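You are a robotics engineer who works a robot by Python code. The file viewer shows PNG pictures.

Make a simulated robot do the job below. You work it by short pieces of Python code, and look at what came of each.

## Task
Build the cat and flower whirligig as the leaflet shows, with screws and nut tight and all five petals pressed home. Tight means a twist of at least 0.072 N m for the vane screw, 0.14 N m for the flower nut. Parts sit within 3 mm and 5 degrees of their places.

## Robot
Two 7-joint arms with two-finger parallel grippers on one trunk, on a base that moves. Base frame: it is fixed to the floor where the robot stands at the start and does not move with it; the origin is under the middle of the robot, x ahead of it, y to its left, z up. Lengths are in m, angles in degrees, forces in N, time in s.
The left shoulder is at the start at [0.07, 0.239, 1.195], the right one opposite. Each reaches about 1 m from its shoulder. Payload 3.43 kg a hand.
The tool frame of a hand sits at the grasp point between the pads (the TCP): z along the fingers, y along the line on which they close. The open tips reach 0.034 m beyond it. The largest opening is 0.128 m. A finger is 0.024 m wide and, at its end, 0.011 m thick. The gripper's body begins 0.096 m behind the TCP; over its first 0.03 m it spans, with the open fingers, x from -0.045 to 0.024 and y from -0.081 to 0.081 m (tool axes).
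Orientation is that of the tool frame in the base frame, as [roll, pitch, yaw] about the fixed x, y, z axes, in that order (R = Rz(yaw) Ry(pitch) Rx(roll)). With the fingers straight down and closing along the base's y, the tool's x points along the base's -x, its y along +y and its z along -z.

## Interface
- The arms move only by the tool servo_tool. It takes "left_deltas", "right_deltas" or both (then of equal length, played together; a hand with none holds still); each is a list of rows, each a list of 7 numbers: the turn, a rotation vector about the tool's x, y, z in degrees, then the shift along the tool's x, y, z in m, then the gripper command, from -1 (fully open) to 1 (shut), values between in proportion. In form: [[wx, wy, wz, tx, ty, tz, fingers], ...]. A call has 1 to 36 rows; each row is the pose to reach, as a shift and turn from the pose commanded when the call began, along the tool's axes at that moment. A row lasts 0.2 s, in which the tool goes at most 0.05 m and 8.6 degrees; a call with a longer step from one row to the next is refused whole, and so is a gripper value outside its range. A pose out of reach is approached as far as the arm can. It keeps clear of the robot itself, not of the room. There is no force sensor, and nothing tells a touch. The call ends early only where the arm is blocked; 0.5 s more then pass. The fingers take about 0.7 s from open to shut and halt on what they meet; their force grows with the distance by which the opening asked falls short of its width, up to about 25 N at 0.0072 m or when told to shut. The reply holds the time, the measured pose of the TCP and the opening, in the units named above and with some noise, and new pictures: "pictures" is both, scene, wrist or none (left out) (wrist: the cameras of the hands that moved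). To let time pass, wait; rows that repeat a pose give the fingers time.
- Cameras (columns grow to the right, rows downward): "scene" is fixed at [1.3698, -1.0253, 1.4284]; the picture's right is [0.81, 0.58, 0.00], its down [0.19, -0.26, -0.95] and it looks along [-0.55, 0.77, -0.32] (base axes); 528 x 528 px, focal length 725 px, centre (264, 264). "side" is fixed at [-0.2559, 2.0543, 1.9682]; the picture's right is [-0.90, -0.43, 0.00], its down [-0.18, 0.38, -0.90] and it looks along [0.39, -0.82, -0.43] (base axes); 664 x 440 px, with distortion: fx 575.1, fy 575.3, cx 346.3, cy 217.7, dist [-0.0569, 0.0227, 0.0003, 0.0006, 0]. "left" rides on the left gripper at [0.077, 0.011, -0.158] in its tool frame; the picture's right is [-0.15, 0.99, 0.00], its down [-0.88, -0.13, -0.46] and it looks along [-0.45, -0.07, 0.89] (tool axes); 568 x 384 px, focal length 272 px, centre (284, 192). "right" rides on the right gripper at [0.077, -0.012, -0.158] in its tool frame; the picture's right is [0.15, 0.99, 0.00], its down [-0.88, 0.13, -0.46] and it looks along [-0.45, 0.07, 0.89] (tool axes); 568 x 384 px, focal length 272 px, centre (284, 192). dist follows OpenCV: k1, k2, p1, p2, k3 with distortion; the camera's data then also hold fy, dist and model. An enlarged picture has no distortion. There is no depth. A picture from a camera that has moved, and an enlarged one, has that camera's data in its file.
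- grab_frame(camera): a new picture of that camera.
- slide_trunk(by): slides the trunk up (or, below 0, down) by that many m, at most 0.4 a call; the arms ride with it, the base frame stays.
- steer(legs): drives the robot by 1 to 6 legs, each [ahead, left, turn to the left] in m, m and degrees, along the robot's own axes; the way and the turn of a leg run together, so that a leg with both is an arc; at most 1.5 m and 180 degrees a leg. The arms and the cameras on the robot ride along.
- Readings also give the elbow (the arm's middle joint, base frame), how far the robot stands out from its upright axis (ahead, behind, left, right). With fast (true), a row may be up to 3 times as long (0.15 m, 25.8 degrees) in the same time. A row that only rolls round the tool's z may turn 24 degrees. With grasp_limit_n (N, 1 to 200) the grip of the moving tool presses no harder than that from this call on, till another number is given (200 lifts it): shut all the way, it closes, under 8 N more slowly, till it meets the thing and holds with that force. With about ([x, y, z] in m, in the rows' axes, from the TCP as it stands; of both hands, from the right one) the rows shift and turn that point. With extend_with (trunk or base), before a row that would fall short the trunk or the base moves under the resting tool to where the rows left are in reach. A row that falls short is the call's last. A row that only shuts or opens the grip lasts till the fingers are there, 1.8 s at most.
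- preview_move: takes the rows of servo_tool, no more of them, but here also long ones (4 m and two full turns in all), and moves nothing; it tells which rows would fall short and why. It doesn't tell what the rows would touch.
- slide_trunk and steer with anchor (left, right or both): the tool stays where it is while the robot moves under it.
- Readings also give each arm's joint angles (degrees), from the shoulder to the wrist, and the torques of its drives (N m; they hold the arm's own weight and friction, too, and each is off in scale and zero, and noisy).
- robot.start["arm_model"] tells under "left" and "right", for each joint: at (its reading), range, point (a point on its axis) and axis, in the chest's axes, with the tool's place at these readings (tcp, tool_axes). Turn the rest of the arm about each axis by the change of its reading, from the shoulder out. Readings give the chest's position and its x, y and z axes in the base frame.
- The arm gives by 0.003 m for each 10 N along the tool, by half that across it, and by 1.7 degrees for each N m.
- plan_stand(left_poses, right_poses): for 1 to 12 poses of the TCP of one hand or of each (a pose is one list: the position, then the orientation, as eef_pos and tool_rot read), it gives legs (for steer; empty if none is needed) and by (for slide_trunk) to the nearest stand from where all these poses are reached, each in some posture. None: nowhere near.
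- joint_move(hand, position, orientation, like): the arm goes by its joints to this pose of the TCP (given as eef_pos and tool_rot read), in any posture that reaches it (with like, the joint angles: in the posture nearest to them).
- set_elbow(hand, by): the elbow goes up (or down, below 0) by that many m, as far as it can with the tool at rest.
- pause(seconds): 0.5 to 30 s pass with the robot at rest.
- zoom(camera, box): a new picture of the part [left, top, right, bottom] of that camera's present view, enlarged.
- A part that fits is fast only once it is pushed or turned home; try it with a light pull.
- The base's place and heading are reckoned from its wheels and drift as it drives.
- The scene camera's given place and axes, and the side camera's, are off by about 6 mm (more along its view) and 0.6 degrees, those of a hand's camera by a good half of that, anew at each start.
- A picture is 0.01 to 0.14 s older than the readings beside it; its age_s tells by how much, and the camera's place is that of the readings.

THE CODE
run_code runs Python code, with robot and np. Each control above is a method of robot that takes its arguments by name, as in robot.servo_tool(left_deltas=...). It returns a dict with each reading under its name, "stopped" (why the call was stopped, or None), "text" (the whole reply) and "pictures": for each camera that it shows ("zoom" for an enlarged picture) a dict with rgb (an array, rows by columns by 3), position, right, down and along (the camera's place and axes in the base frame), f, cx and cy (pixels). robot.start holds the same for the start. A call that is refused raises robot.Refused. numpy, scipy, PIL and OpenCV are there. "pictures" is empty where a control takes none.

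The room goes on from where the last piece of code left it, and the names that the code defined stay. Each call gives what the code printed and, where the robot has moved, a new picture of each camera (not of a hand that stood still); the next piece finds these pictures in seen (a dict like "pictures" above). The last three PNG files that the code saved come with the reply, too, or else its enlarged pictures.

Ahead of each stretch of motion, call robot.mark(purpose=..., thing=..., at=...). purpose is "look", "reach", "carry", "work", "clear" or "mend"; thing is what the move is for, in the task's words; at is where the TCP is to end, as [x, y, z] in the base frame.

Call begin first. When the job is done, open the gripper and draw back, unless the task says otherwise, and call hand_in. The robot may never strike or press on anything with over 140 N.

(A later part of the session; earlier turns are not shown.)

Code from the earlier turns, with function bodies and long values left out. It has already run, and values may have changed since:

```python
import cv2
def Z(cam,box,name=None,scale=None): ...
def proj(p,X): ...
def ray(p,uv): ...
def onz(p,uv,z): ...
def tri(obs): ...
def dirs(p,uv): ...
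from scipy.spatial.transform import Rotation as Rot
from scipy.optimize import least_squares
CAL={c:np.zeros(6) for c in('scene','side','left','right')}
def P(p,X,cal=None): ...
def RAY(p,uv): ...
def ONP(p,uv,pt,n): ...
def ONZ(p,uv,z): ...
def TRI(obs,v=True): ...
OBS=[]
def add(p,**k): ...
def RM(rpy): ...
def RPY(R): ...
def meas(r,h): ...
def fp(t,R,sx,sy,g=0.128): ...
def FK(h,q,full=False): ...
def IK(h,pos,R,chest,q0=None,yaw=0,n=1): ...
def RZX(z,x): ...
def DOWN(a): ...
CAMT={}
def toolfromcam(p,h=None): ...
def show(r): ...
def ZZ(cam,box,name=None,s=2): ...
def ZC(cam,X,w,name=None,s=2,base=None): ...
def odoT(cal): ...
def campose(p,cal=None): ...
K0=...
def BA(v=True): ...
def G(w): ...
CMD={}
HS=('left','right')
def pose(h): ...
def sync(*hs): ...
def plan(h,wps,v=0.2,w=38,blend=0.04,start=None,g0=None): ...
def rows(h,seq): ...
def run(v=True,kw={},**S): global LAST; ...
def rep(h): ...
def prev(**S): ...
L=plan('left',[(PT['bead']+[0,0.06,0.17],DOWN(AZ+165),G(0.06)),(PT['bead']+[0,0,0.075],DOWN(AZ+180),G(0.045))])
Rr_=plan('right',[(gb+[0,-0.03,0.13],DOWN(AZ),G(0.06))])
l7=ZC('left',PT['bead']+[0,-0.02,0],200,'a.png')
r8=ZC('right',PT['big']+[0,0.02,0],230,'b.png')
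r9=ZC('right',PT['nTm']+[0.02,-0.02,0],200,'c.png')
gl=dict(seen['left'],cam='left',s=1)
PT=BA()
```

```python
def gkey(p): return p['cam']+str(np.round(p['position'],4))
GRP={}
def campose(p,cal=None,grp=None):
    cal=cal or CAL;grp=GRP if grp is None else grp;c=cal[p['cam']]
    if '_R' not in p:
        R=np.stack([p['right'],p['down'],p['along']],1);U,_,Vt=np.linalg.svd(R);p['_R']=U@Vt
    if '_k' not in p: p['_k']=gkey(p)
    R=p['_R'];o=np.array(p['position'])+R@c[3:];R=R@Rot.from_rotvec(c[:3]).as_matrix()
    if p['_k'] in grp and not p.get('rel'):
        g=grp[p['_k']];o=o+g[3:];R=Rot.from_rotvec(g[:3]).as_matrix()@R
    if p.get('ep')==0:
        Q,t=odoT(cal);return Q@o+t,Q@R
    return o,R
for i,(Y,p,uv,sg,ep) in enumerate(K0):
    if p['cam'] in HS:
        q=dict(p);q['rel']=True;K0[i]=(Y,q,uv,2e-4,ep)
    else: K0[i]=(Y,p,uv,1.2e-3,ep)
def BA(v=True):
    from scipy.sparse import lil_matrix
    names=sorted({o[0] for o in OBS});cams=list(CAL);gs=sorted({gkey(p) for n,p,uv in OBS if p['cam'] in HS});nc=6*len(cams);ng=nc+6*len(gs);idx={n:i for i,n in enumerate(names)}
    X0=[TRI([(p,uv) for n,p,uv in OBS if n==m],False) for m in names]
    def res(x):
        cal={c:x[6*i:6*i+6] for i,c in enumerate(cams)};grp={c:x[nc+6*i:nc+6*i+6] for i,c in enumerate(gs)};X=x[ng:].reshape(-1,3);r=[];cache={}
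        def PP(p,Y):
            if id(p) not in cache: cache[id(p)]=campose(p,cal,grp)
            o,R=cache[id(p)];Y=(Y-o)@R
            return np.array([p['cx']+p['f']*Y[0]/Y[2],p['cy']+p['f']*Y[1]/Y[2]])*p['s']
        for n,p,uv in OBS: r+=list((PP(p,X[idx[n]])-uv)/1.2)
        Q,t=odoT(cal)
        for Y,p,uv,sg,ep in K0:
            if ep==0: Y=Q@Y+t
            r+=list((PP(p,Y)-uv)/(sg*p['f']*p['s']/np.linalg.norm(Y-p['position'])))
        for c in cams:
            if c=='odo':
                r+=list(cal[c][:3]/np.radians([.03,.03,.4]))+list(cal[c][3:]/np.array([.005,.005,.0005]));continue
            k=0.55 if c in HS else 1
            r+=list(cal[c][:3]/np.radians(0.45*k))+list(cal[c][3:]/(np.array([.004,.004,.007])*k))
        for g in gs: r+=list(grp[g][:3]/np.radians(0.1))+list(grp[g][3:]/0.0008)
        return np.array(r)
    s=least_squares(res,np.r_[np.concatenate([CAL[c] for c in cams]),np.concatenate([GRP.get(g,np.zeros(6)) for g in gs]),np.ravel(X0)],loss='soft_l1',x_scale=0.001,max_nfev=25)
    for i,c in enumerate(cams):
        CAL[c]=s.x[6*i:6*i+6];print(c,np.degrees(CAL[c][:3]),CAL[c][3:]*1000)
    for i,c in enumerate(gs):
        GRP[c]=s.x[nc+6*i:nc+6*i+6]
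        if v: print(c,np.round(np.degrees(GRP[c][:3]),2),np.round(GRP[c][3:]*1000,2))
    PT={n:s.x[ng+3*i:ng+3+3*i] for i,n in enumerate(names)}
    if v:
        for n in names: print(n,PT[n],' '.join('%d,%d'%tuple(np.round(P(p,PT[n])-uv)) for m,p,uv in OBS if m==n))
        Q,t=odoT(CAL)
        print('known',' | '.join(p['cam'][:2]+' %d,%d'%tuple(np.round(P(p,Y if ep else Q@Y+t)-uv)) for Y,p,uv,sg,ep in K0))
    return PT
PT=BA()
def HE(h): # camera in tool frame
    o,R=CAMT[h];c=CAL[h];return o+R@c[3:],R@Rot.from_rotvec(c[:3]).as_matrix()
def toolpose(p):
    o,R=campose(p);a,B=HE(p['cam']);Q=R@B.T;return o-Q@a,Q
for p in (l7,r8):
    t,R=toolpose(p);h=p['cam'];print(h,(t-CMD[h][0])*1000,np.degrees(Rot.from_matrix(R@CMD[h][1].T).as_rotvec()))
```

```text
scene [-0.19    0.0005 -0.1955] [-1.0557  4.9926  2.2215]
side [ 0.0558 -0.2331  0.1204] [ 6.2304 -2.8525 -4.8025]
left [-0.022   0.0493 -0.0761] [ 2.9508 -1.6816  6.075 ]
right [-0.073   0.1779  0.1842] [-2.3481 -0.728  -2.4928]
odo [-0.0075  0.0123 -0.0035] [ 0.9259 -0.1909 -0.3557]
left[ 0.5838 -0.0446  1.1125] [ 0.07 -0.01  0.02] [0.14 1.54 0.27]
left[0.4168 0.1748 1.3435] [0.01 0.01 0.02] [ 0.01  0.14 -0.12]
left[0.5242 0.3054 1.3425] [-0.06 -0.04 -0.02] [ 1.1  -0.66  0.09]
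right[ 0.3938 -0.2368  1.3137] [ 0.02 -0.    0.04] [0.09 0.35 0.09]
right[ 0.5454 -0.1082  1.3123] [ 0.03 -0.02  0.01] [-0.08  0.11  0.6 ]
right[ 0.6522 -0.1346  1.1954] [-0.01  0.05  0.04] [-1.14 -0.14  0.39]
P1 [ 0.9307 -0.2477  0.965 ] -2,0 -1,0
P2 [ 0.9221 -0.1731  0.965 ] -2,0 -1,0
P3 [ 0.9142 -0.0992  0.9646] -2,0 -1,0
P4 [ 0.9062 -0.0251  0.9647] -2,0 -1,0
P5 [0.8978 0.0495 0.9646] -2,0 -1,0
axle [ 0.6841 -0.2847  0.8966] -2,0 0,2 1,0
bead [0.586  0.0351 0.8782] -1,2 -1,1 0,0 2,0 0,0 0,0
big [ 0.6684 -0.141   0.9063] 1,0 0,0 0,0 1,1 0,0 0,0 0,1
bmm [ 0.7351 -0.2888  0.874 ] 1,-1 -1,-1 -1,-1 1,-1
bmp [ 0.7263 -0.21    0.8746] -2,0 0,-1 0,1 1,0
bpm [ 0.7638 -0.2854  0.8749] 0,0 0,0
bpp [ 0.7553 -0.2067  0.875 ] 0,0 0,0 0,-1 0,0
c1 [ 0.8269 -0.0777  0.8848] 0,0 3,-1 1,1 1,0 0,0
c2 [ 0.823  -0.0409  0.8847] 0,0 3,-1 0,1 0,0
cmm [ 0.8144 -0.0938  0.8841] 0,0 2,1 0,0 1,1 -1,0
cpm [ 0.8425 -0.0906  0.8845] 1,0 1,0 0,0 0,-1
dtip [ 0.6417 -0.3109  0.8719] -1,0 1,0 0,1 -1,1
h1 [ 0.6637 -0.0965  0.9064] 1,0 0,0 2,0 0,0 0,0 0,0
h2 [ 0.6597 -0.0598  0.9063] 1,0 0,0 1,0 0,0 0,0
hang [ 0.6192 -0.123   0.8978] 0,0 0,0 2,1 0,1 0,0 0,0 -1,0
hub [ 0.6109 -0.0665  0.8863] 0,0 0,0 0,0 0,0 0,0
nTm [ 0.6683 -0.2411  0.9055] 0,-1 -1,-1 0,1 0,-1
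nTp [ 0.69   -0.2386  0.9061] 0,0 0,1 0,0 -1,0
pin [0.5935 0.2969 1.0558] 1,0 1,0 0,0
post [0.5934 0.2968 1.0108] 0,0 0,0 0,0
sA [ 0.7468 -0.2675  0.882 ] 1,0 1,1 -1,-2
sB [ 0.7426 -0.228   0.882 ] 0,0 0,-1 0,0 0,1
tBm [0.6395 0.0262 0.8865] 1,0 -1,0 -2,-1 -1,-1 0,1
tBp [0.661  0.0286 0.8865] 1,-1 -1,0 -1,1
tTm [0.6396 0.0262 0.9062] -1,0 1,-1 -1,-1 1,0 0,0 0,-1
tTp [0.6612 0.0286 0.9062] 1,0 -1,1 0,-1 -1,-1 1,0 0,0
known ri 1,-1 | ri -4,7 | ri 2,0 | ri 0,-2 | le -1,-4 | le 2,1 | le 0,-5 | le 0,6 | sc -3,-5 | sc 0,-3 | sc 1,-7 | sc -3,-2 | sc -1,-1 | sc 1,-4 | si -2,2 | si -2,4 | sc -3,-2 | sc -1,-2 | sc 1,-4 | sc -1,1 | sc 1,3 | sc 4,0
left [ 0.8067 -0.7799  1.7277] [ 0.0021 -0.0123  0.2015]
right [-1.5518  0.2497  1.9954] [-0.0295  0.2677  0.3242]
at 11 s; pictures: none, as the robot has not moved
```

```python
CMD['left']=toolpose(l7);CMD['right']=toolpose(r8)
ub=(PT['tTm']+PT['tTp'])/2-(PT['nTm']+PT['nTp'])/2;ub[2]=0;ub/=np.linalg.norm(ub);AZ=np.degrees(np.arctan2(ub[1],ub[0]));print(AZ)
vb=np.array([ub[1],-ub[0],0])
for uv in [(404,130),(392,280),(380,380),(357,490),(354,560)]:
    X=ONZ(r8,uv,0.882)-PT['big'];print('handle edge along',round(X@ub,4),'across',round(X@vb,4))
X=ONZ(r8,(430,590),0.886)-PT['big'];print('support',X@ub)
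B=np.r_[PT['bead'][:2],0.9025]
run(left=plan('left',[(B+[0,0,0.02],DOWN(AZ+180),G(0.04)),(B,None,None,0.08)],v=0.12))
def grip(h,g,n=1,**kw): return run(**{h:[(CMD[h][0],CMD[h][1],g)]*n},kw=kw)
grip('left',1)
l8=ZC('left',B+[0,0,-0.025],120,'a.png')
```

```text
96.13334736727884
handle edge along 0.0313 across -0.0339
handle edge along 0.0041 across -0.0328
handle edge along -0.0156 across -0.0329
handle edge along -0.0391 across -0.0351
handle edge along -0.0545 across -0.0339
support -0.05768249844268109
left t 12.3 pos [0.5839 0.0359 0.9017] err mm [-2.13  0.83 -0.84] deg [ 0.25 -0.21 -0.23] read [ 2.  -0.7 -0.7] gap 0.04 
   q [69.3, 4.2, -97.1, 101.6, -112.4, 86.3, 9.2] tau [22.24, -1.06, 9.4, 3.02, -0.35, -0.1, -0.28]
left t 13.0 pos [0.5841 0.0341 0.9025] err mm [-1.92 -0.96  0.01] deg [ 0.23 -0.13 -0.33] read [ 2.2  0.8 -1.6] gap 0.0226 
   q [69.3, 4.2, -97.1, 101.7, -112.4, 86.3, 9.3] tau [22.75, -1.32, 9.94, 2.32, -0.19, -0.09, -0.27]
at 13 s; pictures: scene, left, side, a.png
```

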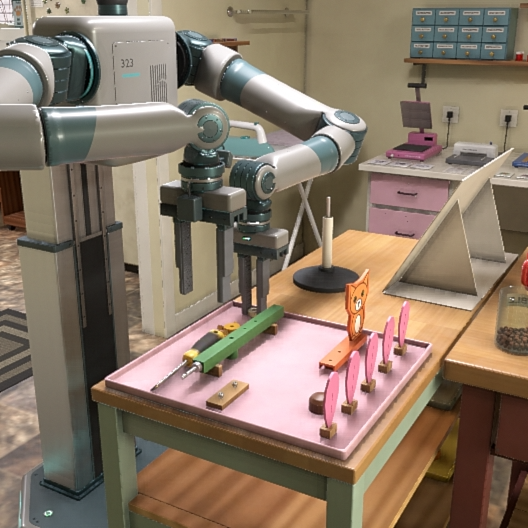

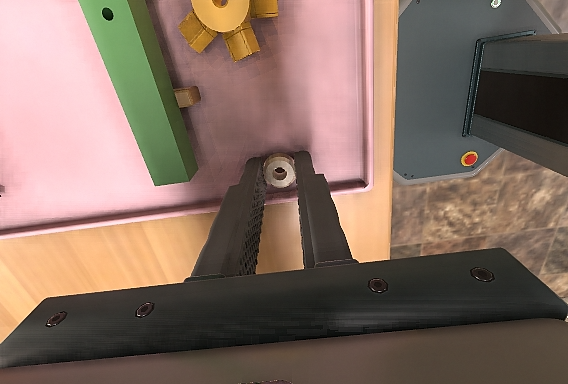

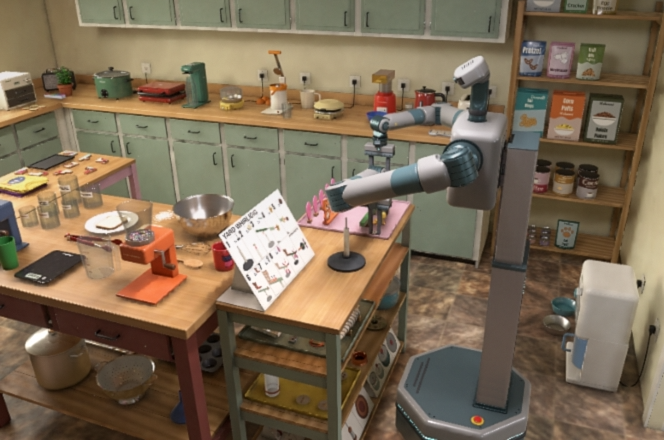

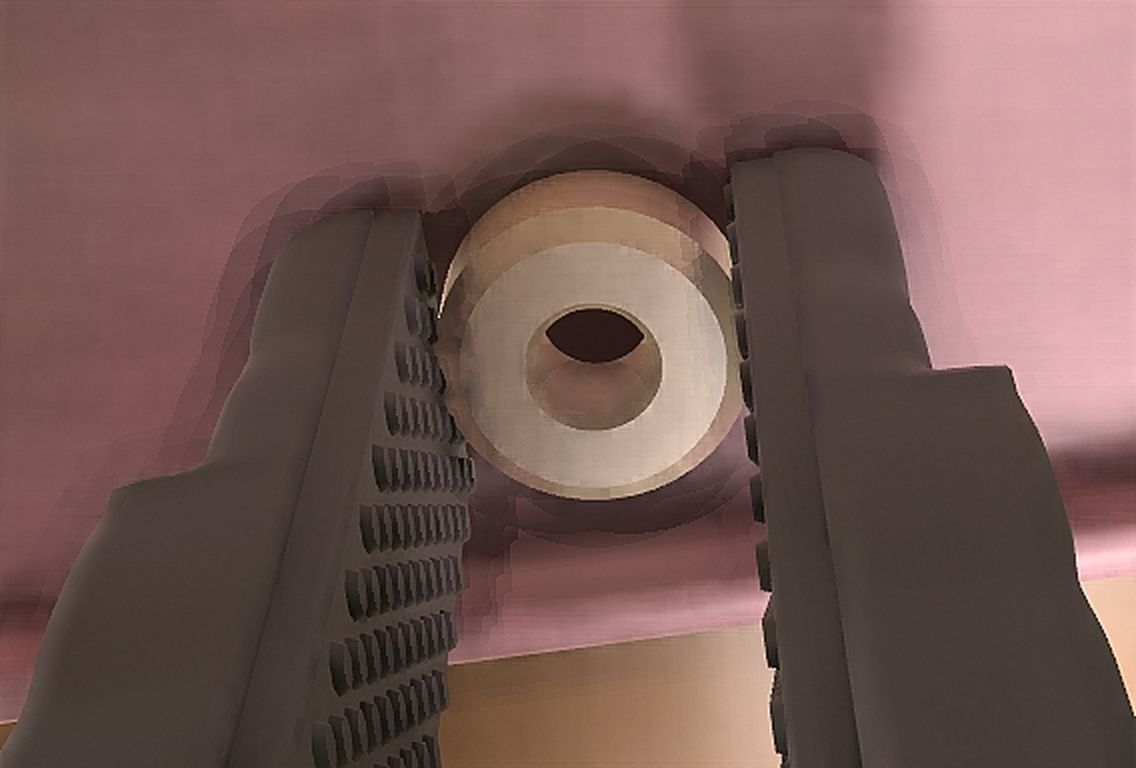

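```python
def TRAY(p,uv):
    o,R=HE(p['cam']);d=R@np.array([(uv[0]/p['s']-p['cx'])/p['f'],(uv[1]/p['s']-p['cy'])/p['f'],1]);return o,d/np.linalg.norm(d)
def TON(p,uv,val,ax=2):
    o,d=TRAY(p,uv);return o+d*(val-o[ax])/d[ax]
def TP(p,X):
    o,R=HE(p['cam']);Y=(np.array(X,float)-o)@R
    return np.stack([p['cx']+p['f']*Y[...,0]/Y[...,2],p['cy']+p['f']*Y[...,1]/Y[...,2]],-1)*p['s']
bt=TON(l8,(594,367),0.0243);print(bt,TON(l8,(526,369),0.0243),TON(l8,(662,365),0.0243))
Rl=DOWN(AZ+180);PIN=PT['pin'].copy()
T=PIN-Rl@np.r_[bt[:2],0.0365]+[0,0,0.012]
L=plan('left',[(B+[0,0,0.06],None,None,0.15),([B[0],0.15,T[2]+0.01],None,None),(T+[0,0,0.012],None,None),(T,None,None,0.08)])
gb=np.r_[PT['big'][:2],0.8905+0.034]
Rr_=plan('right',[(None,None,None),(None,None,None),(gb+[0,0,0.06],DOWN(AZ),G(0.033)),(gb+[0,0,0.025],None,None,0.1)],v=0.1)
robot.mark(purpose='carry',thing='bead',at=[float(x) for x in T])
run(left=L,right=Rr_)
l9=ZC('left',PIN+[0,0,-0.015],110,'a.png')
s2=ZC('scene',PIN+[0,0,0.0],60,'b.png',1.5)
r10=ZC('right',PT['big']+[0,0.02,0],200,'c.png')
```

```text
[ 0.0008 -0.      0.0243] [ 0.0014 -0.005   0.0243] [0.0002 0.005  0.0243]
left t 16.1 pos [0.5926 0.2977 1.1043] err mm [-0.79  0.05 -0.03] deg [ 0.21 -0.12 -0.31] read [ 1.3  1.2 -1.8] gap 0.0226 
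   q [83.4, 40.2, -79.6, 125.3, -91.0, 98.0, -5.8] tau [21.12, 3.04, 9.44, -0.01, -0.35, -0.09, -0.17]
right t 16.1 pos [ 0.6691 -0.1399  0.9495] err mm [ 0.66  1.07 -0.  ] deg [-0.02  0.07 -0.08] read [ 0.3 -1.  -0.1] gap 0.0335 
   q [66.7, 53.7, -82.8, 116.6, -107.6, 85.6, -27.3] tau [22.35, 6.86, 7.92, 3.98, 0.14, -0.1, -0.18]
at 16 s; pictures: scene, right, left, side, a.png, b.png, c.png
```

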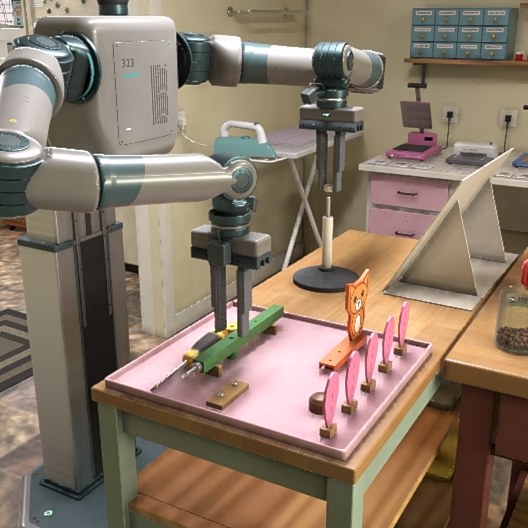

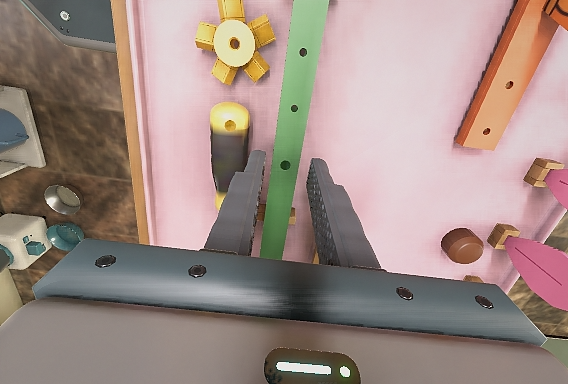

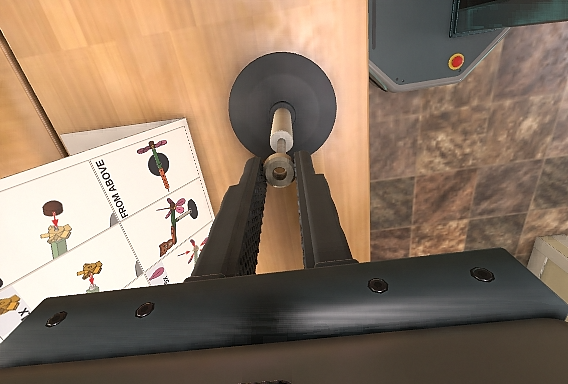

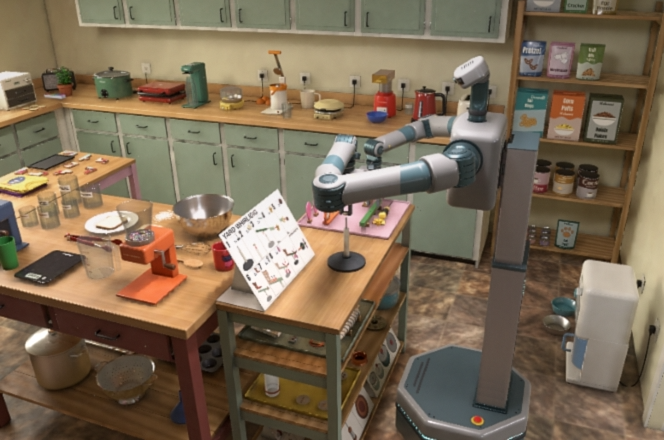

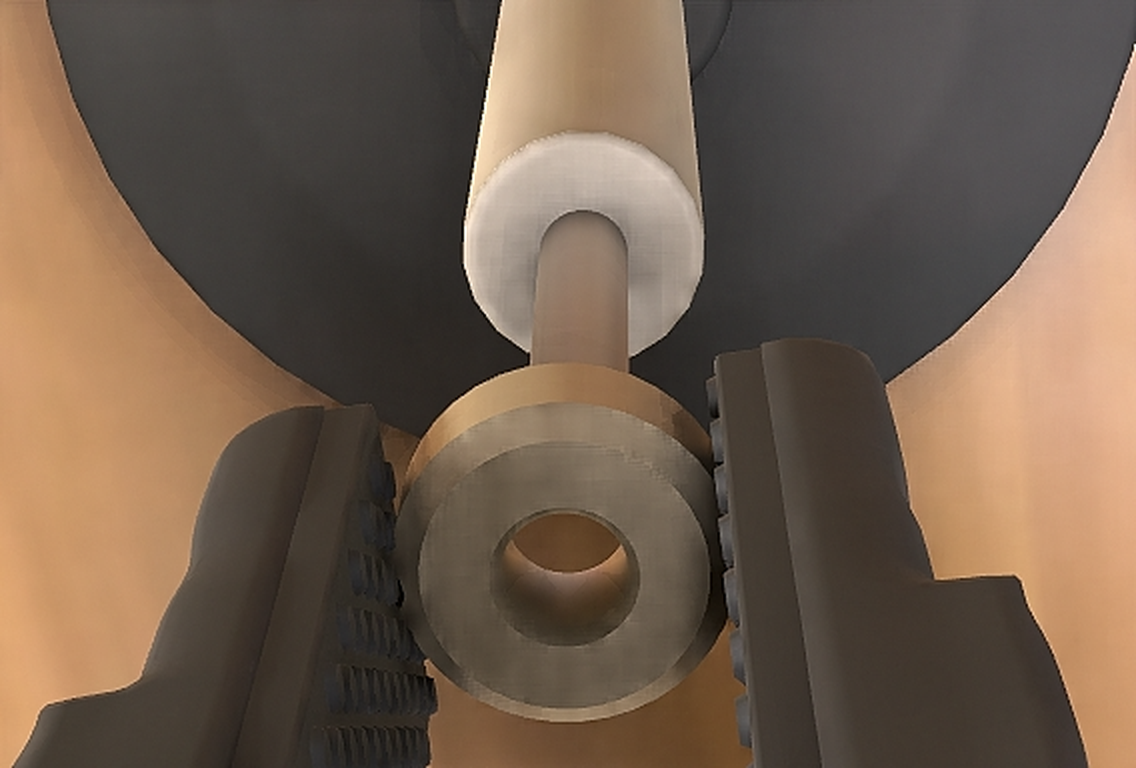

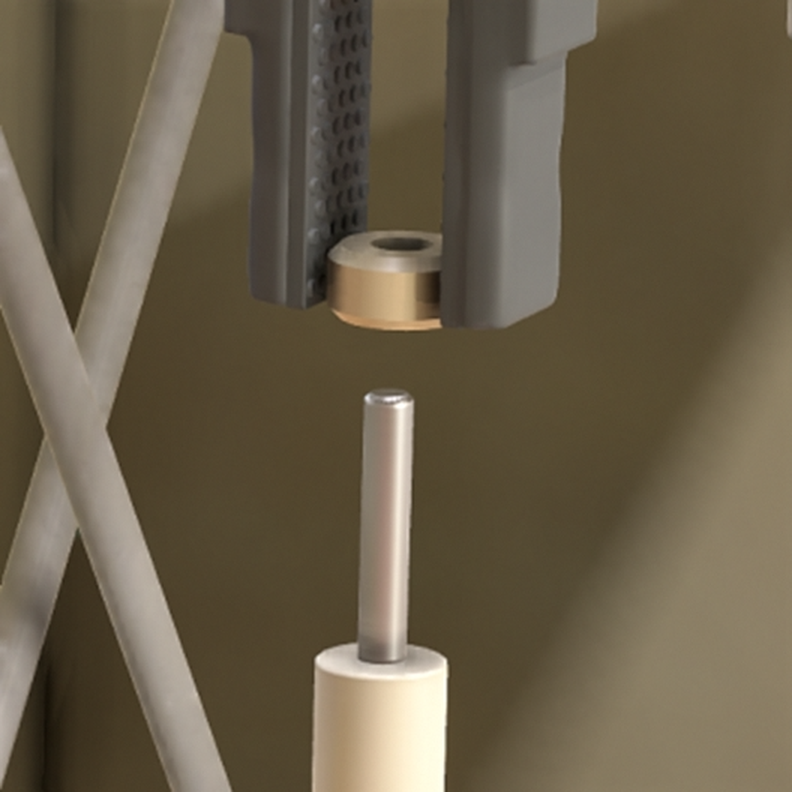

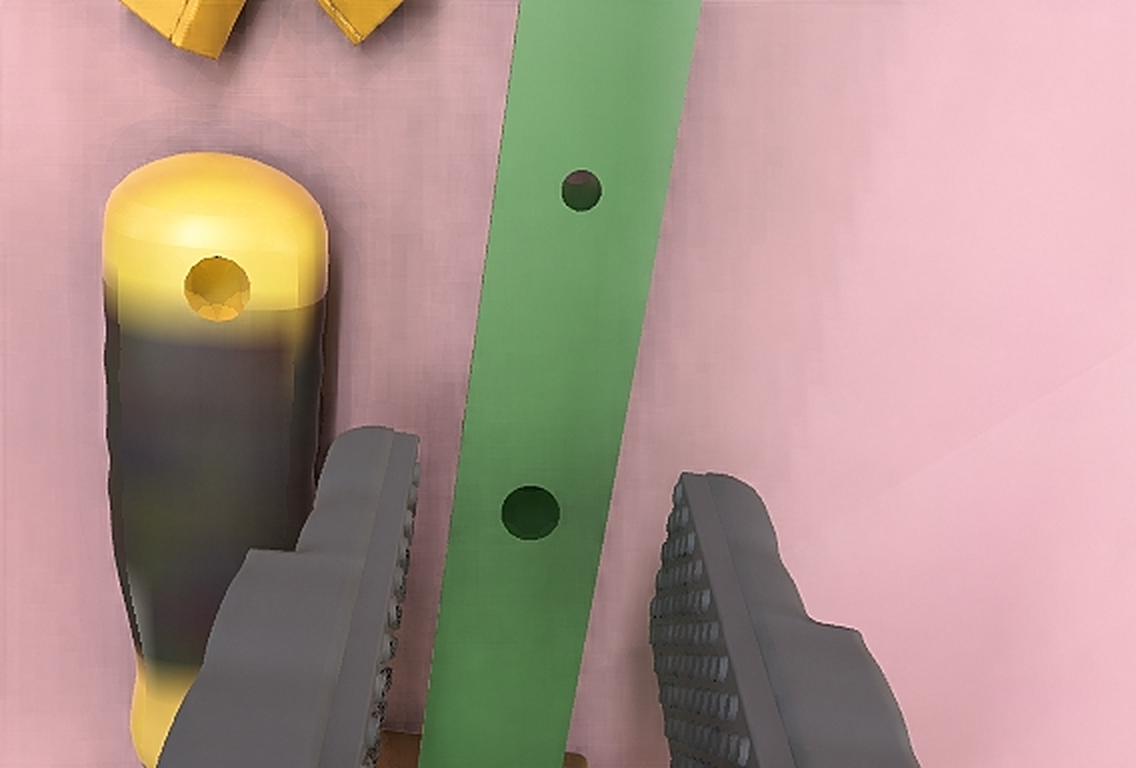

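```python
t,R=CMD['left']
bt=TON(l9,(565,577),0.0243);pt=TON(l9,(584,247),t[2]-PT['post'][2]);print(bt,pt,'move (world)',R@(pt-bt))
n=np.array([-0.55,0.77,0]);n/=np.linalg.norm(n);rt=np.array([n[1],-n[0],0])
a=ONP(s2,(401,243),PIN,n);b=ONP(s2,(389,396),PIN,n);c=ONP(s2,(381,662),PIN,n);print(a,b,c,(b-a)@rt,(c-a)@rt,(R@(pt-bt))@rt)
t,R=CMD['right']
print(TON(r10,(530,512),t[2]-0.9063),TON(r10,(581,190),t[2]-0.9063))
```

```text
[ 0.0008 -0.      0.0243] [0.0031 0.0011 0.0935] move (world) [-0.0009 -0.0024 -0.0692]
[0.5942 0.2974 1.0811] [0.5933 0.2968 1.0557] [0.5934 0.2968 1.0108] -0.0011362430023891808 -0.0010210012832432966 -0.002125325479794033
[-0.0002 -0.0011  0.0432] [ 0.0442 -0.0011  0.0432]
at 16 s; pictures: none, as the robot has not moved
```

```python
T=CMD['left'][0]+[-0.0008,-0.0012,0]
t,R=CMD['right'];gb=t+R@np.array([-0.0002,-0.0011,0.025])
run(left=plan('left',[(T+[0,0,-0.006],None,None),(T+[0,0,-0.020],None,None)],v=0.03),right=plan('right',[(gb,None,None)],v=0.06))
s2=ZC('scene',PIN+[0,0,0.0],60,'b.png',1.3)
l9=ZC('left',PIN+[0,0,-0.005],110,'a.png',1.3)
```

```text
left t 17.4 pos [0.5929 0.2963 1.0836] err mm [ 0.38 -0.21 -0.7 ] deg [ 0.08 -0.26 -0.24] read [ 1.5  1.7 -0.6] gap 0.0226 
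   q [81.5, 40.1, -80.7, 125.4, -93.6, 97.0, -5.7] tau [21.13, 2.64, 9.23, 0.21, -0.31, -0.09, -0.22]
right t 17.4 pos [ 0.6688 -0.14    0.9239] err mm [ 1.49  1.33 -0.57] deg [-0.04  0.06 -0.05] read [-0.2  0.6 -0. ] gap 0.0335 
   q [64.4, 53.1, -83.7, 115.1, -110.0, 83.5, -27.8] tau [21.55, 6.3, 8.71, 3.02, 0.02, -0.1, -0.22]
at 17 s; pictures: scene, right, left, side, b.png, a.png
```

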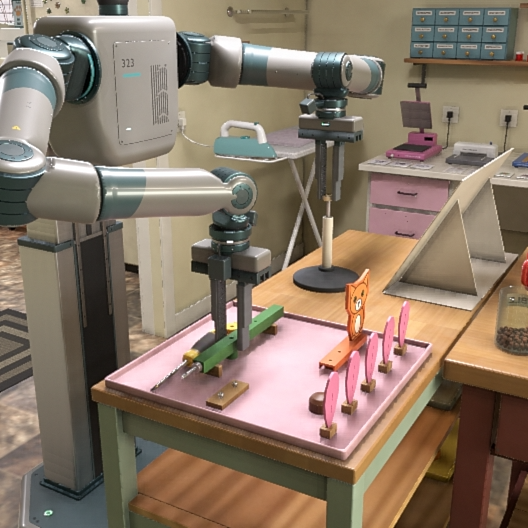

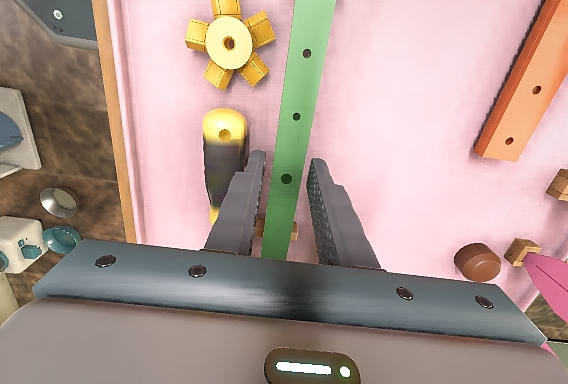

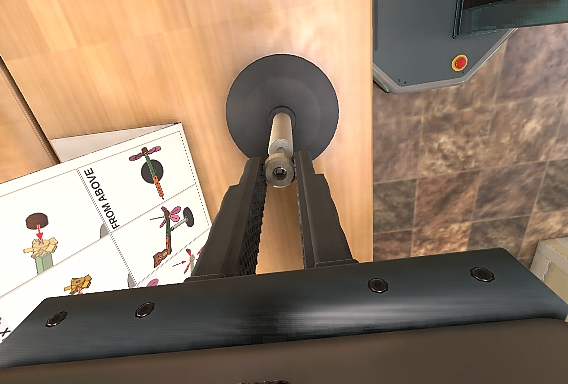

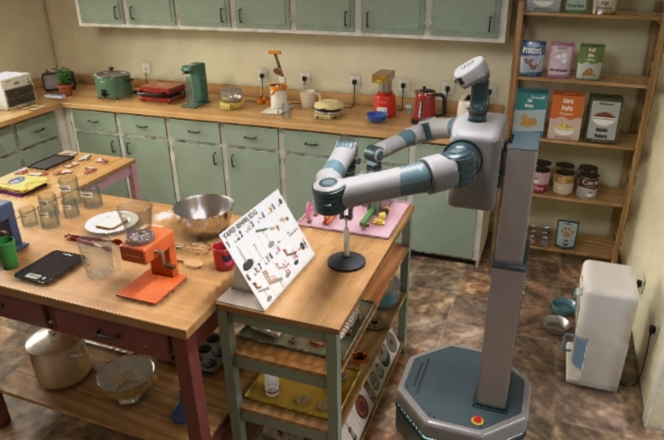

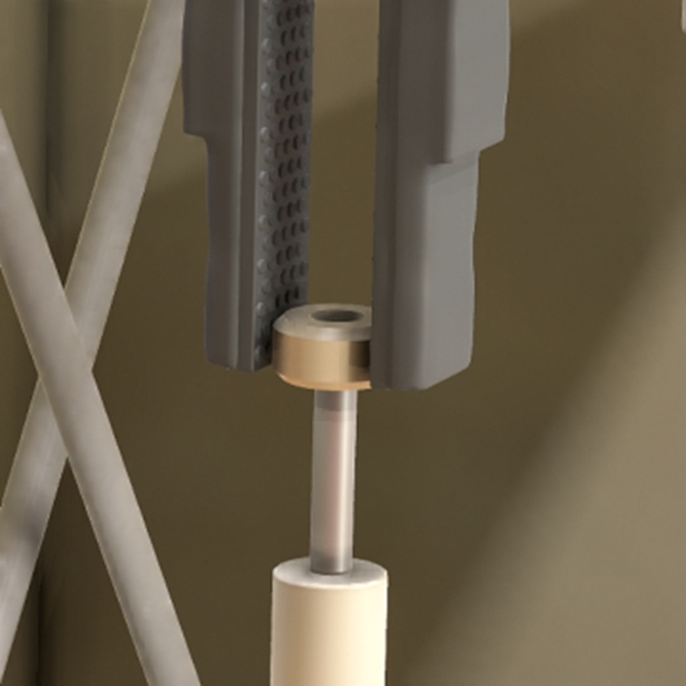

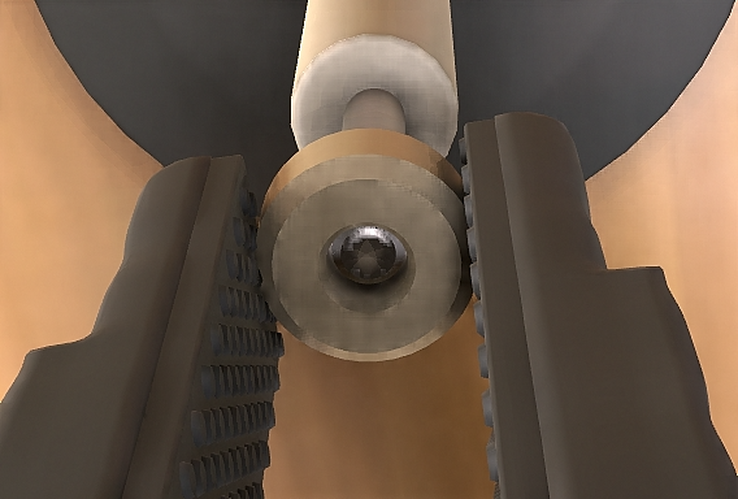

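```python
T=CMD['left'][0]+[0,0,-0.039]
Ls=plan('left',[(T,None,None)],v=0.05)
run(left=Ls,right=[(*CMD['right'],1.0)]*len(Ls))
s2=ZC('scene',PIN+[0,0,-0.02],60,'b.png',1.0)
r10=ZC('right',PT['big']+[0,0.02,0],200,'c.png',1.5)
print(TP(r10,[0,0,0.0182]))
```

```text
left t 18.9 pos [0.5919 0.2967 1.0468] err mm [-0.62  0.25  1.47] deg [ 0.29 -0.22 -0.24] read [ 1.4  1.1 -0.9] gap 0.0226 
   q [78.0, 40.2, -83.4, 124.8, -98.7, 94.4, -6.5] tau [19.46, 2.95, 8.3, 0.82, -0.29, -0.23, -0.25]
right t 18.9 pos [ 0.6689 -0.1403  0.9239] err mm [ 1.56  1.01 -0.62] deg [ 0.08 -0.25 -0.5 ] read [-0.2  0.6  0. ] gap 0.0217 
   q [64.1, 53.1, -83.7, 115.0, -110.6, 83.1, -27.4] tau [22.17, 6.92, 8.25, 3.91, 0.03, 0.12, -0.15]
[400.9888 392.977 ]
at 19 s; pictures: scene, right, left, side, b.png, c.png
```

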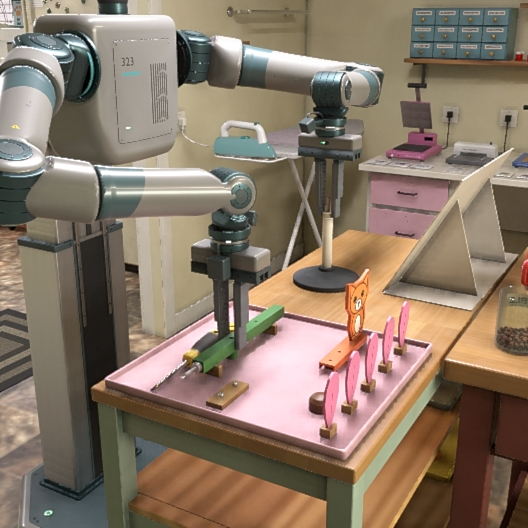

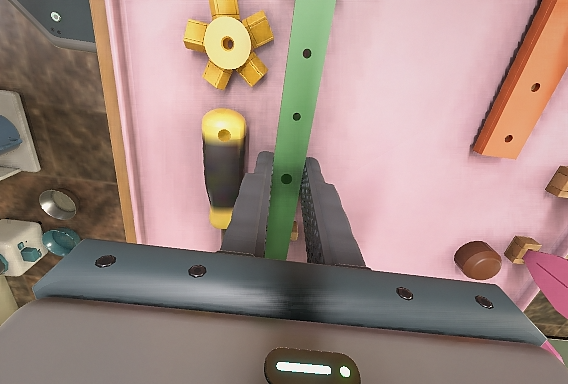

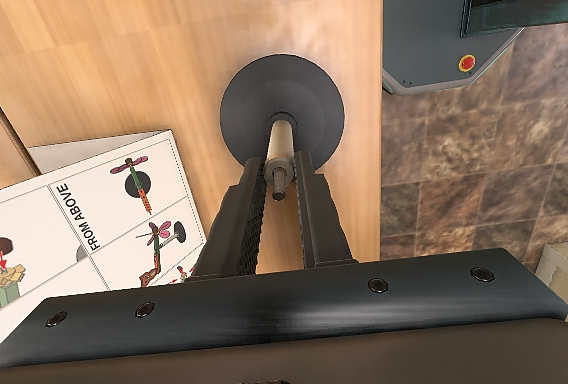

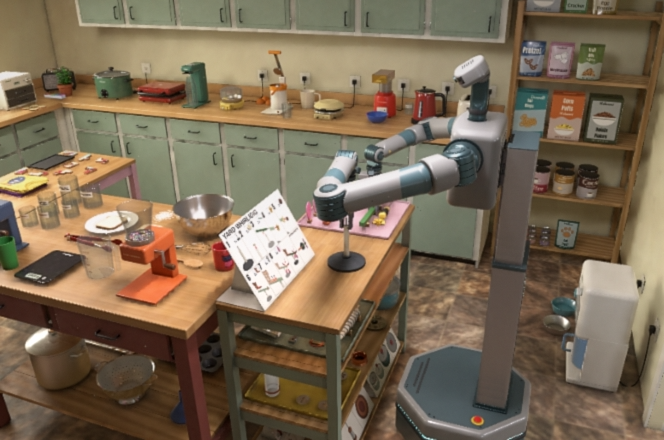

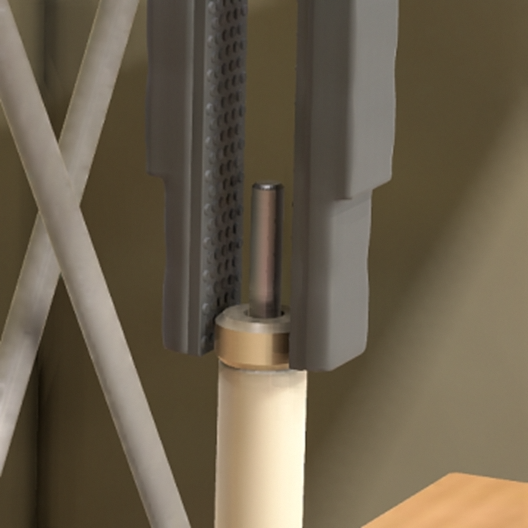

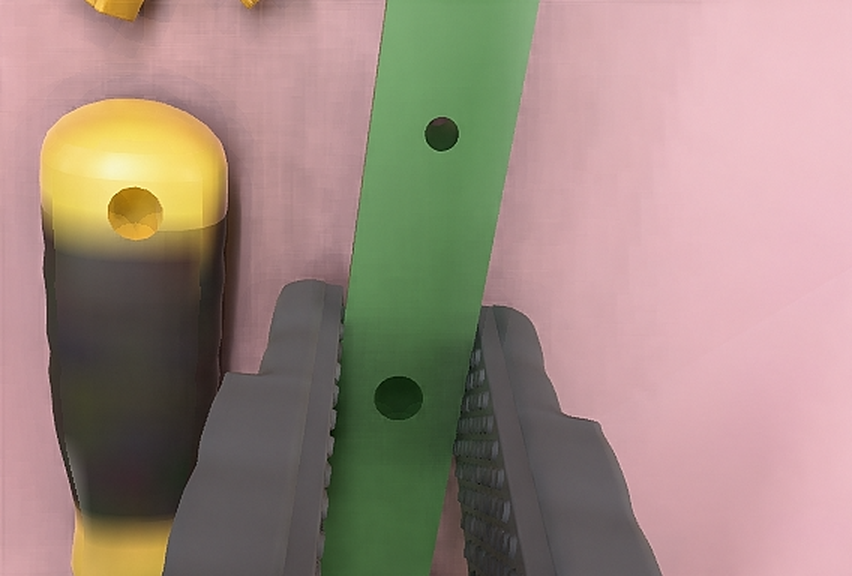

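```python
ht=TON(r10,(399,398),0.0182);print(ht,TON(r10,(442,133),0.0182))
tl=CMD['left'][0]
robot.mark(purpose='clear',thing='bead',at=[0.565,0.56,1.15])
grip('left',G(0.04))
L=plan('left',[(tl+[0,0,0.075],None,None,0.15),([0.565,0.56,1.15],None,None)])
tr,R=CMD['right']
T=np.r_[PIN[:2]+[-0.0005,-0.0005],1.127]-R@np.r_[ht[:2],0]
Rr_=plan('right',[(tr+[0,0,0.06],None,None,0.1),([0.65,0.05,1.14],None,None),(T+[0,0,0.015],None,None),(T,None,None,0.06)])
robot.mark(purpose='carry',thing='beam',at=[float(x) for x in T])
run(left=L,right=Rr_)
s3=ZC('scene',PIN+[0,0,0.01],70,'b.png',1.6)
r11=ZC('right',PIN+[0,0.01,-0.03],260,'a.png')
d3=ZC('side',PIN+[0,0,0.01],70,'c.png',1.3)
```

```text
[-0.001  -0.0002  0.0182] [ 0.0437 -0.0004  0.0182]
left t 19.4 pos [0.5924 0.2965 1.044 ] err mm [-0.14  0.01 -1.35] deg [ 0.27 -0.2  -0.2 ] read [ 0.2  0.7 -1.6] gap 0.0397 
   q [77.8, 40.2, -83.5, 124.8, -98.8, 94.3, -6.5] tau [21.22, 3.45, 9.57, 1.15, -0.22, -0.03, -0.18]
left t 24.4 pos [0.5659 0.5574 1.1484] err mm [ 0.89 -2.56 -1.63] deg [ 0.04 -0.24 -0.23] read [2.9 2.7 0.5] gap 0.0397 
   q [83.9, 72.3, -73.0, 118.6, -86.5, 100.6, -43.9] tau [14.52, 3.41, 9.63, -0.61, -0.31, -0.09, -0.19]
right t 24.4 pos [0.5959 0.2979 1.1253] err mm [ 2.84  0.51 -1.7 ] deg [ 0.12 -0.18 -0.51] read [-1.6 -0.6 -0.8] gap 0.0217 
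   q [88.9, -3.9, -83.6, 94.3, -91.1, 96.3, 8.4] tau [28.21, 0.39, 10.01, 1.13, 0.1, 0.02, -0.23]
at 24 s; pictures: scene, right, left, side, b.png, a.png, c.png
```

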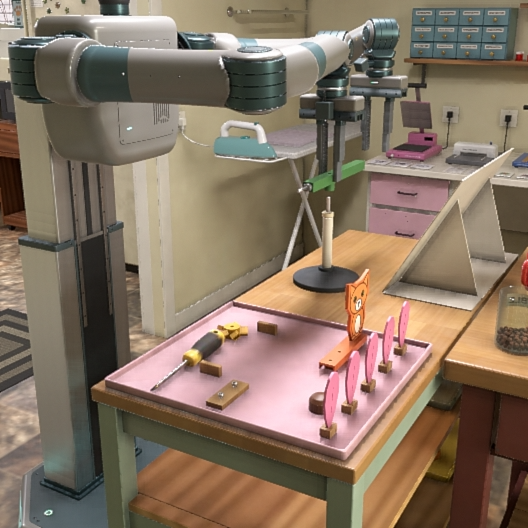

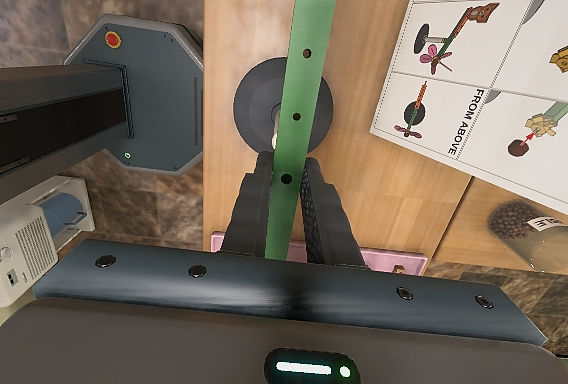

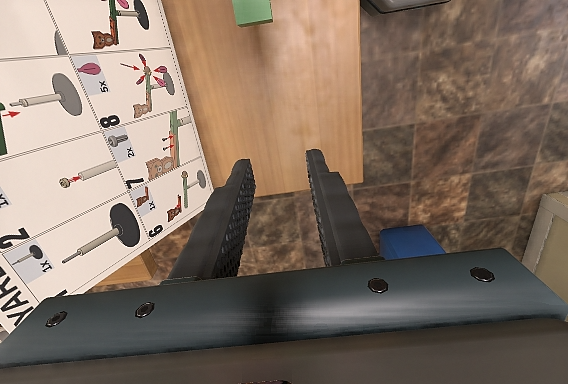

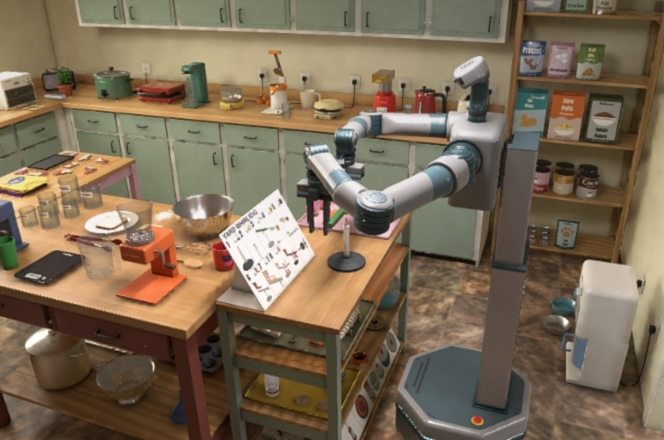

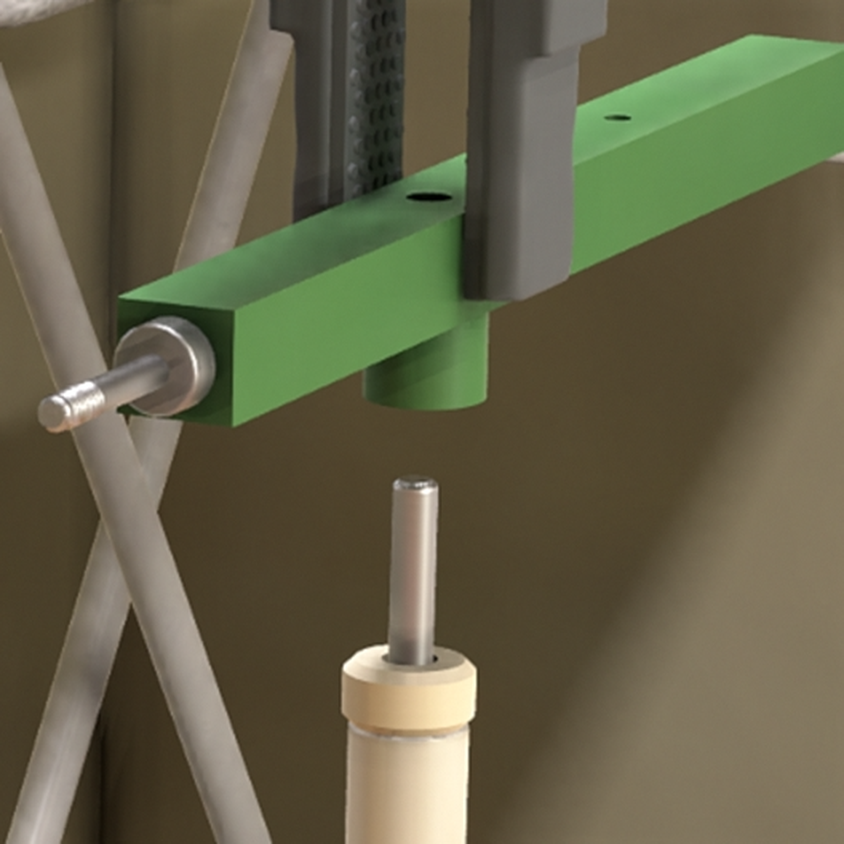

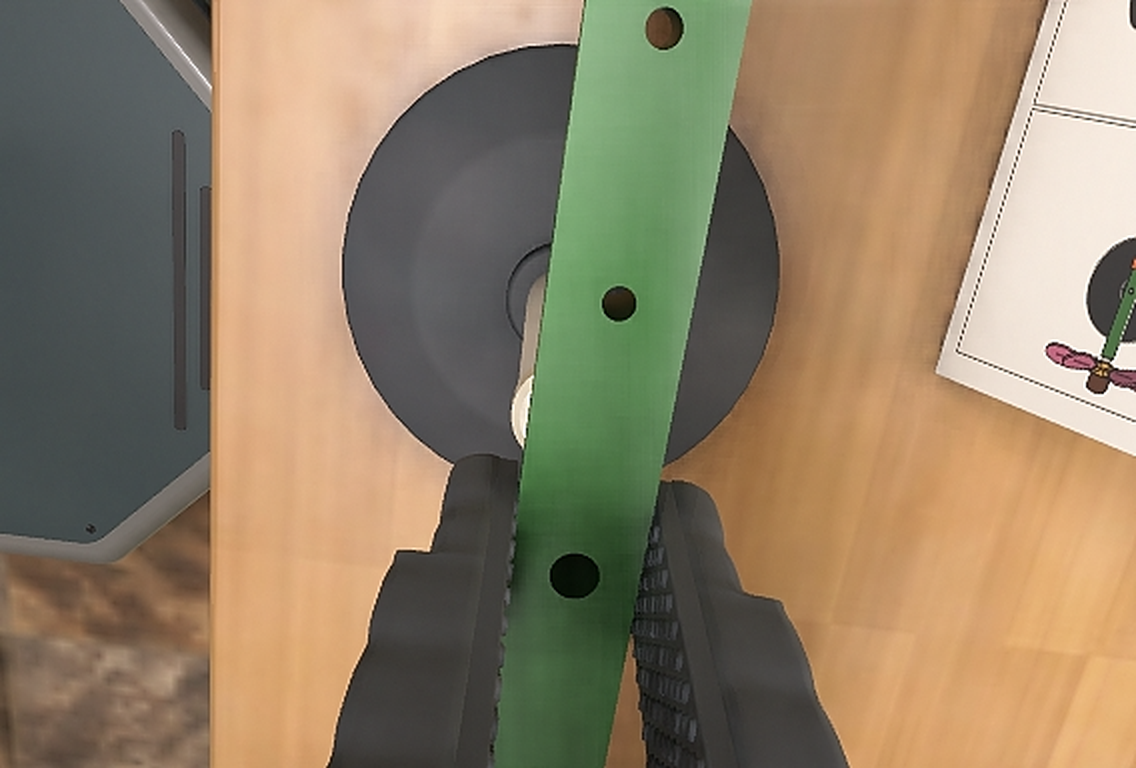

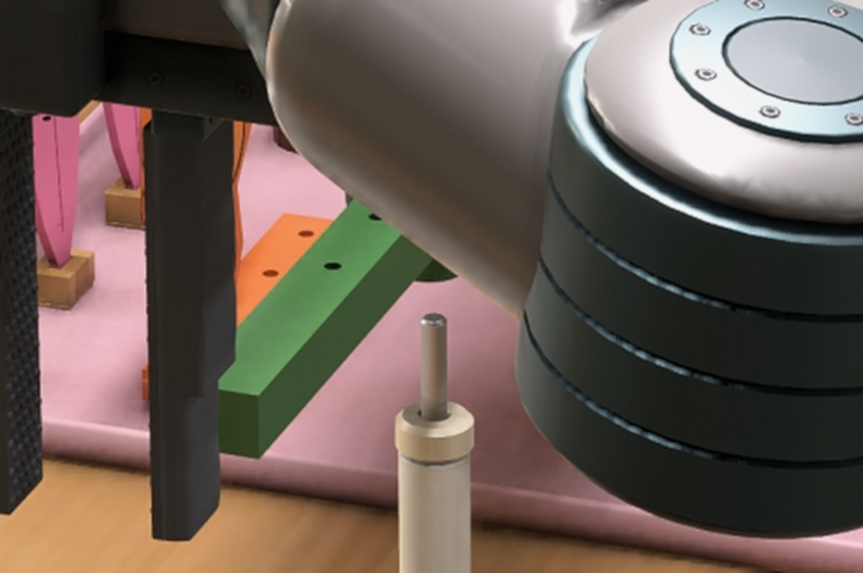

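```python
def circ(X):
    X=np.array(X)[:,:2];A=np.c_[2*X,np.ones(len(X))];c=np.linalg.lstsq(A,(X**2).sum(1),rcond=None)[0];r=np.sqrt(c[2]+c[:2]@c[:2])
    return c[:2],r,np.std(np.linalg.norm(X-c[:2],axis=1))
def refine(p,uv,nrm,w=6):
    im=cv2.GaussianBlur(p['rgb'].astype(np.float32),(0,0),0.6);s=p['s'];ts=np.linspace(-w,w,49)/s
    q=(np.array(uv)+0.5)/s-0.5;nrm=np.array(nrm,float)/np.linalg.norm(nrm);pts=q+ts[:,None]*nrm
    v=cv2.remap(im,pts[:,:1].astype(np.float32),pts[:,1:].astype(np.float32),cv2.INTER_LINEAR)[:,0]
    g=np.linalg.norm(np.gradient(v,axis=0),axis=1);g=np.maximum(g-0.6*g.max(),0)
    return np.array(uv)+nrm*(g@ts/g.sum())*s
t,R=CMD['right']
E=[(343,270),(360,180),(420,98),(500,55),(560,44),(752,160),(779,270),(760,370),(700,450),(380,390),(430,450)]
E=[refine(r11,e,np.array(e)-[561,270],12) for e in E]
for z in (0.868,0.874): 
    c,r_,sd=circ([TON(r11,e,t[2]-z) for e in E]);print(z,c,r_,sd)
print('bead edge',TON(r11,(511,413),t[2]-1.020),'hole',TON(r11,(575,576),0.0182),TON(r11,(619,303),0.0182),TON(r11,(664,28),0.0182))
a=ONP(s3,(425,396),PIN,n);b=ONP(s3,(415,484),PIN,n);c=ONP(s3,(429,197),PIN,n);print(a,b,c,(b-a)@rt,(b-c)@rt)
```

```text
0.868 [-0.0011 -0.0022] 0.07528164649972004 0.00010090229064890847
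0.874 [ 0.0001 -0.0023] 0.07420334296942258 9.945700748520874e-05
bead edge [-0.0019 -0.0139  0.107 ] hole [-0.001  -0.0002  0.0182] [ 0.0437 -0.0004  0.0182] [ 0.0802 -0.0005  0.0182]
[0.5942 0.2974 1.0715] [0.5932 0.2967 1.0554] [0.5938 0.2971 1.1074] -0.0012681866668545437 -0.0008169062226995092
at 24 s; pictures: none, as the robot has not moved
```

```python
t,R=CMD['right'];T=t+R@np.array([0.0008,-0.0021,0])
run(right=plan('right',[(T+[0,0,-0.007],None,None),(T+[0,0,-0.021],None,None)],v=0.03))
s3=ZC('scene',PIN+[0,0,0.0],70,'b.png',1.4)
```

```text
right t 25.8 pos [0.5952 0.2991 1.105 ] err mm [ 4.32  1.2  -0.95] deg [ 0.03 -0.25 -0.51] read [-1.4 -0.2  2.2] gap 0.0217 
   q [87.5, -3.9, -85.0, 94.6, -92.6, 95.2, 8.6] tau [27.67, 1.32, 8.96, 1.67, -0.07, -0.07, -0.21]
at 26 s; pictures: scene, right, side, b.png
```

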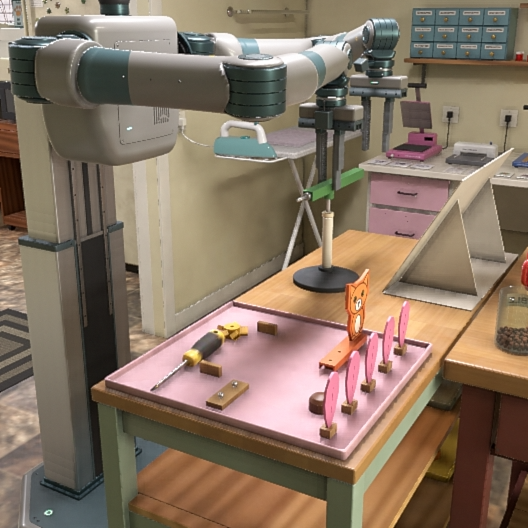

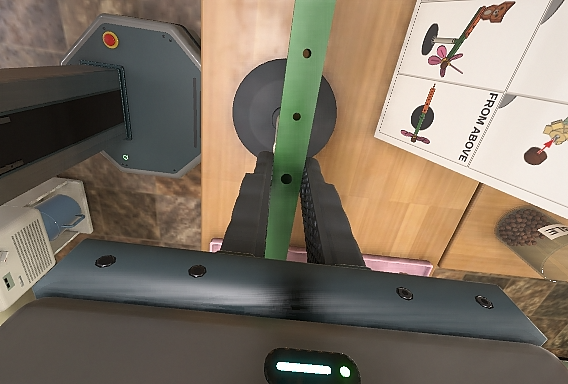

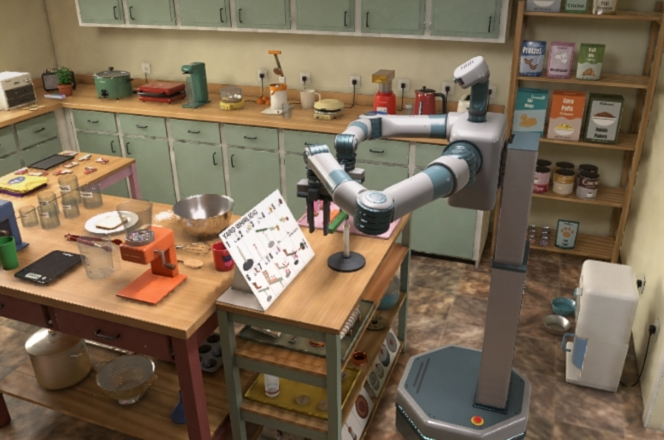

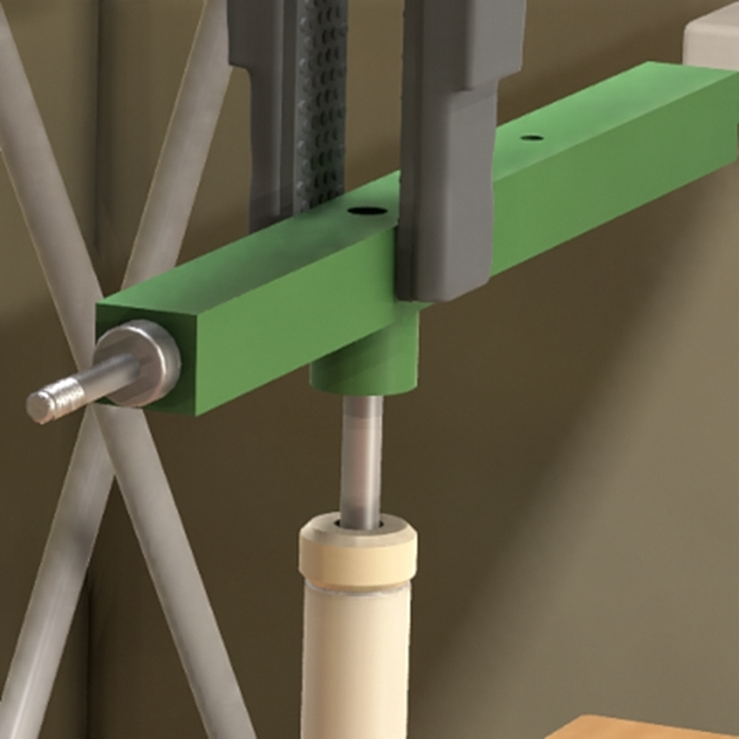

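```python
a=ONP(s3,(364,382),PIN,n);b=ONP(s3,(359,527),PIN,n);c=ONP(s3,(367,211),PIN,n);print(a,b,c)
dz=a[2]-b[2]
T=CMD['right'][0]+[0,0,-dz-0.0008]
run(right=plan('right',[(T,None,None)],v=0.04))
s3=ZC('scene',PIN+[0,-0.02,-0.01],88,'b.png',1.6)
```

```text
[0.5934 0.2968 1.0531] [0.5933 0.2968 1.0225] [0.593  0.2965 1.0886]
right t 27.1 pos [0.5939 0.2992 1.0763] err mm [3.01 1.3  1.66] deg [ 0.15 -0.35 -0.57] read [ 0.2 -0.7 -0.9] gap 0.0217 
   q [85.2, -3.7, -87.1, 94.6, -95.0, 93.3, 8.4] tau [25.61, 1.55, 7.87, 1.39, 0.05, 0.15, -0.16]
at 27 s; pictures: scene, right, side, b.png
```

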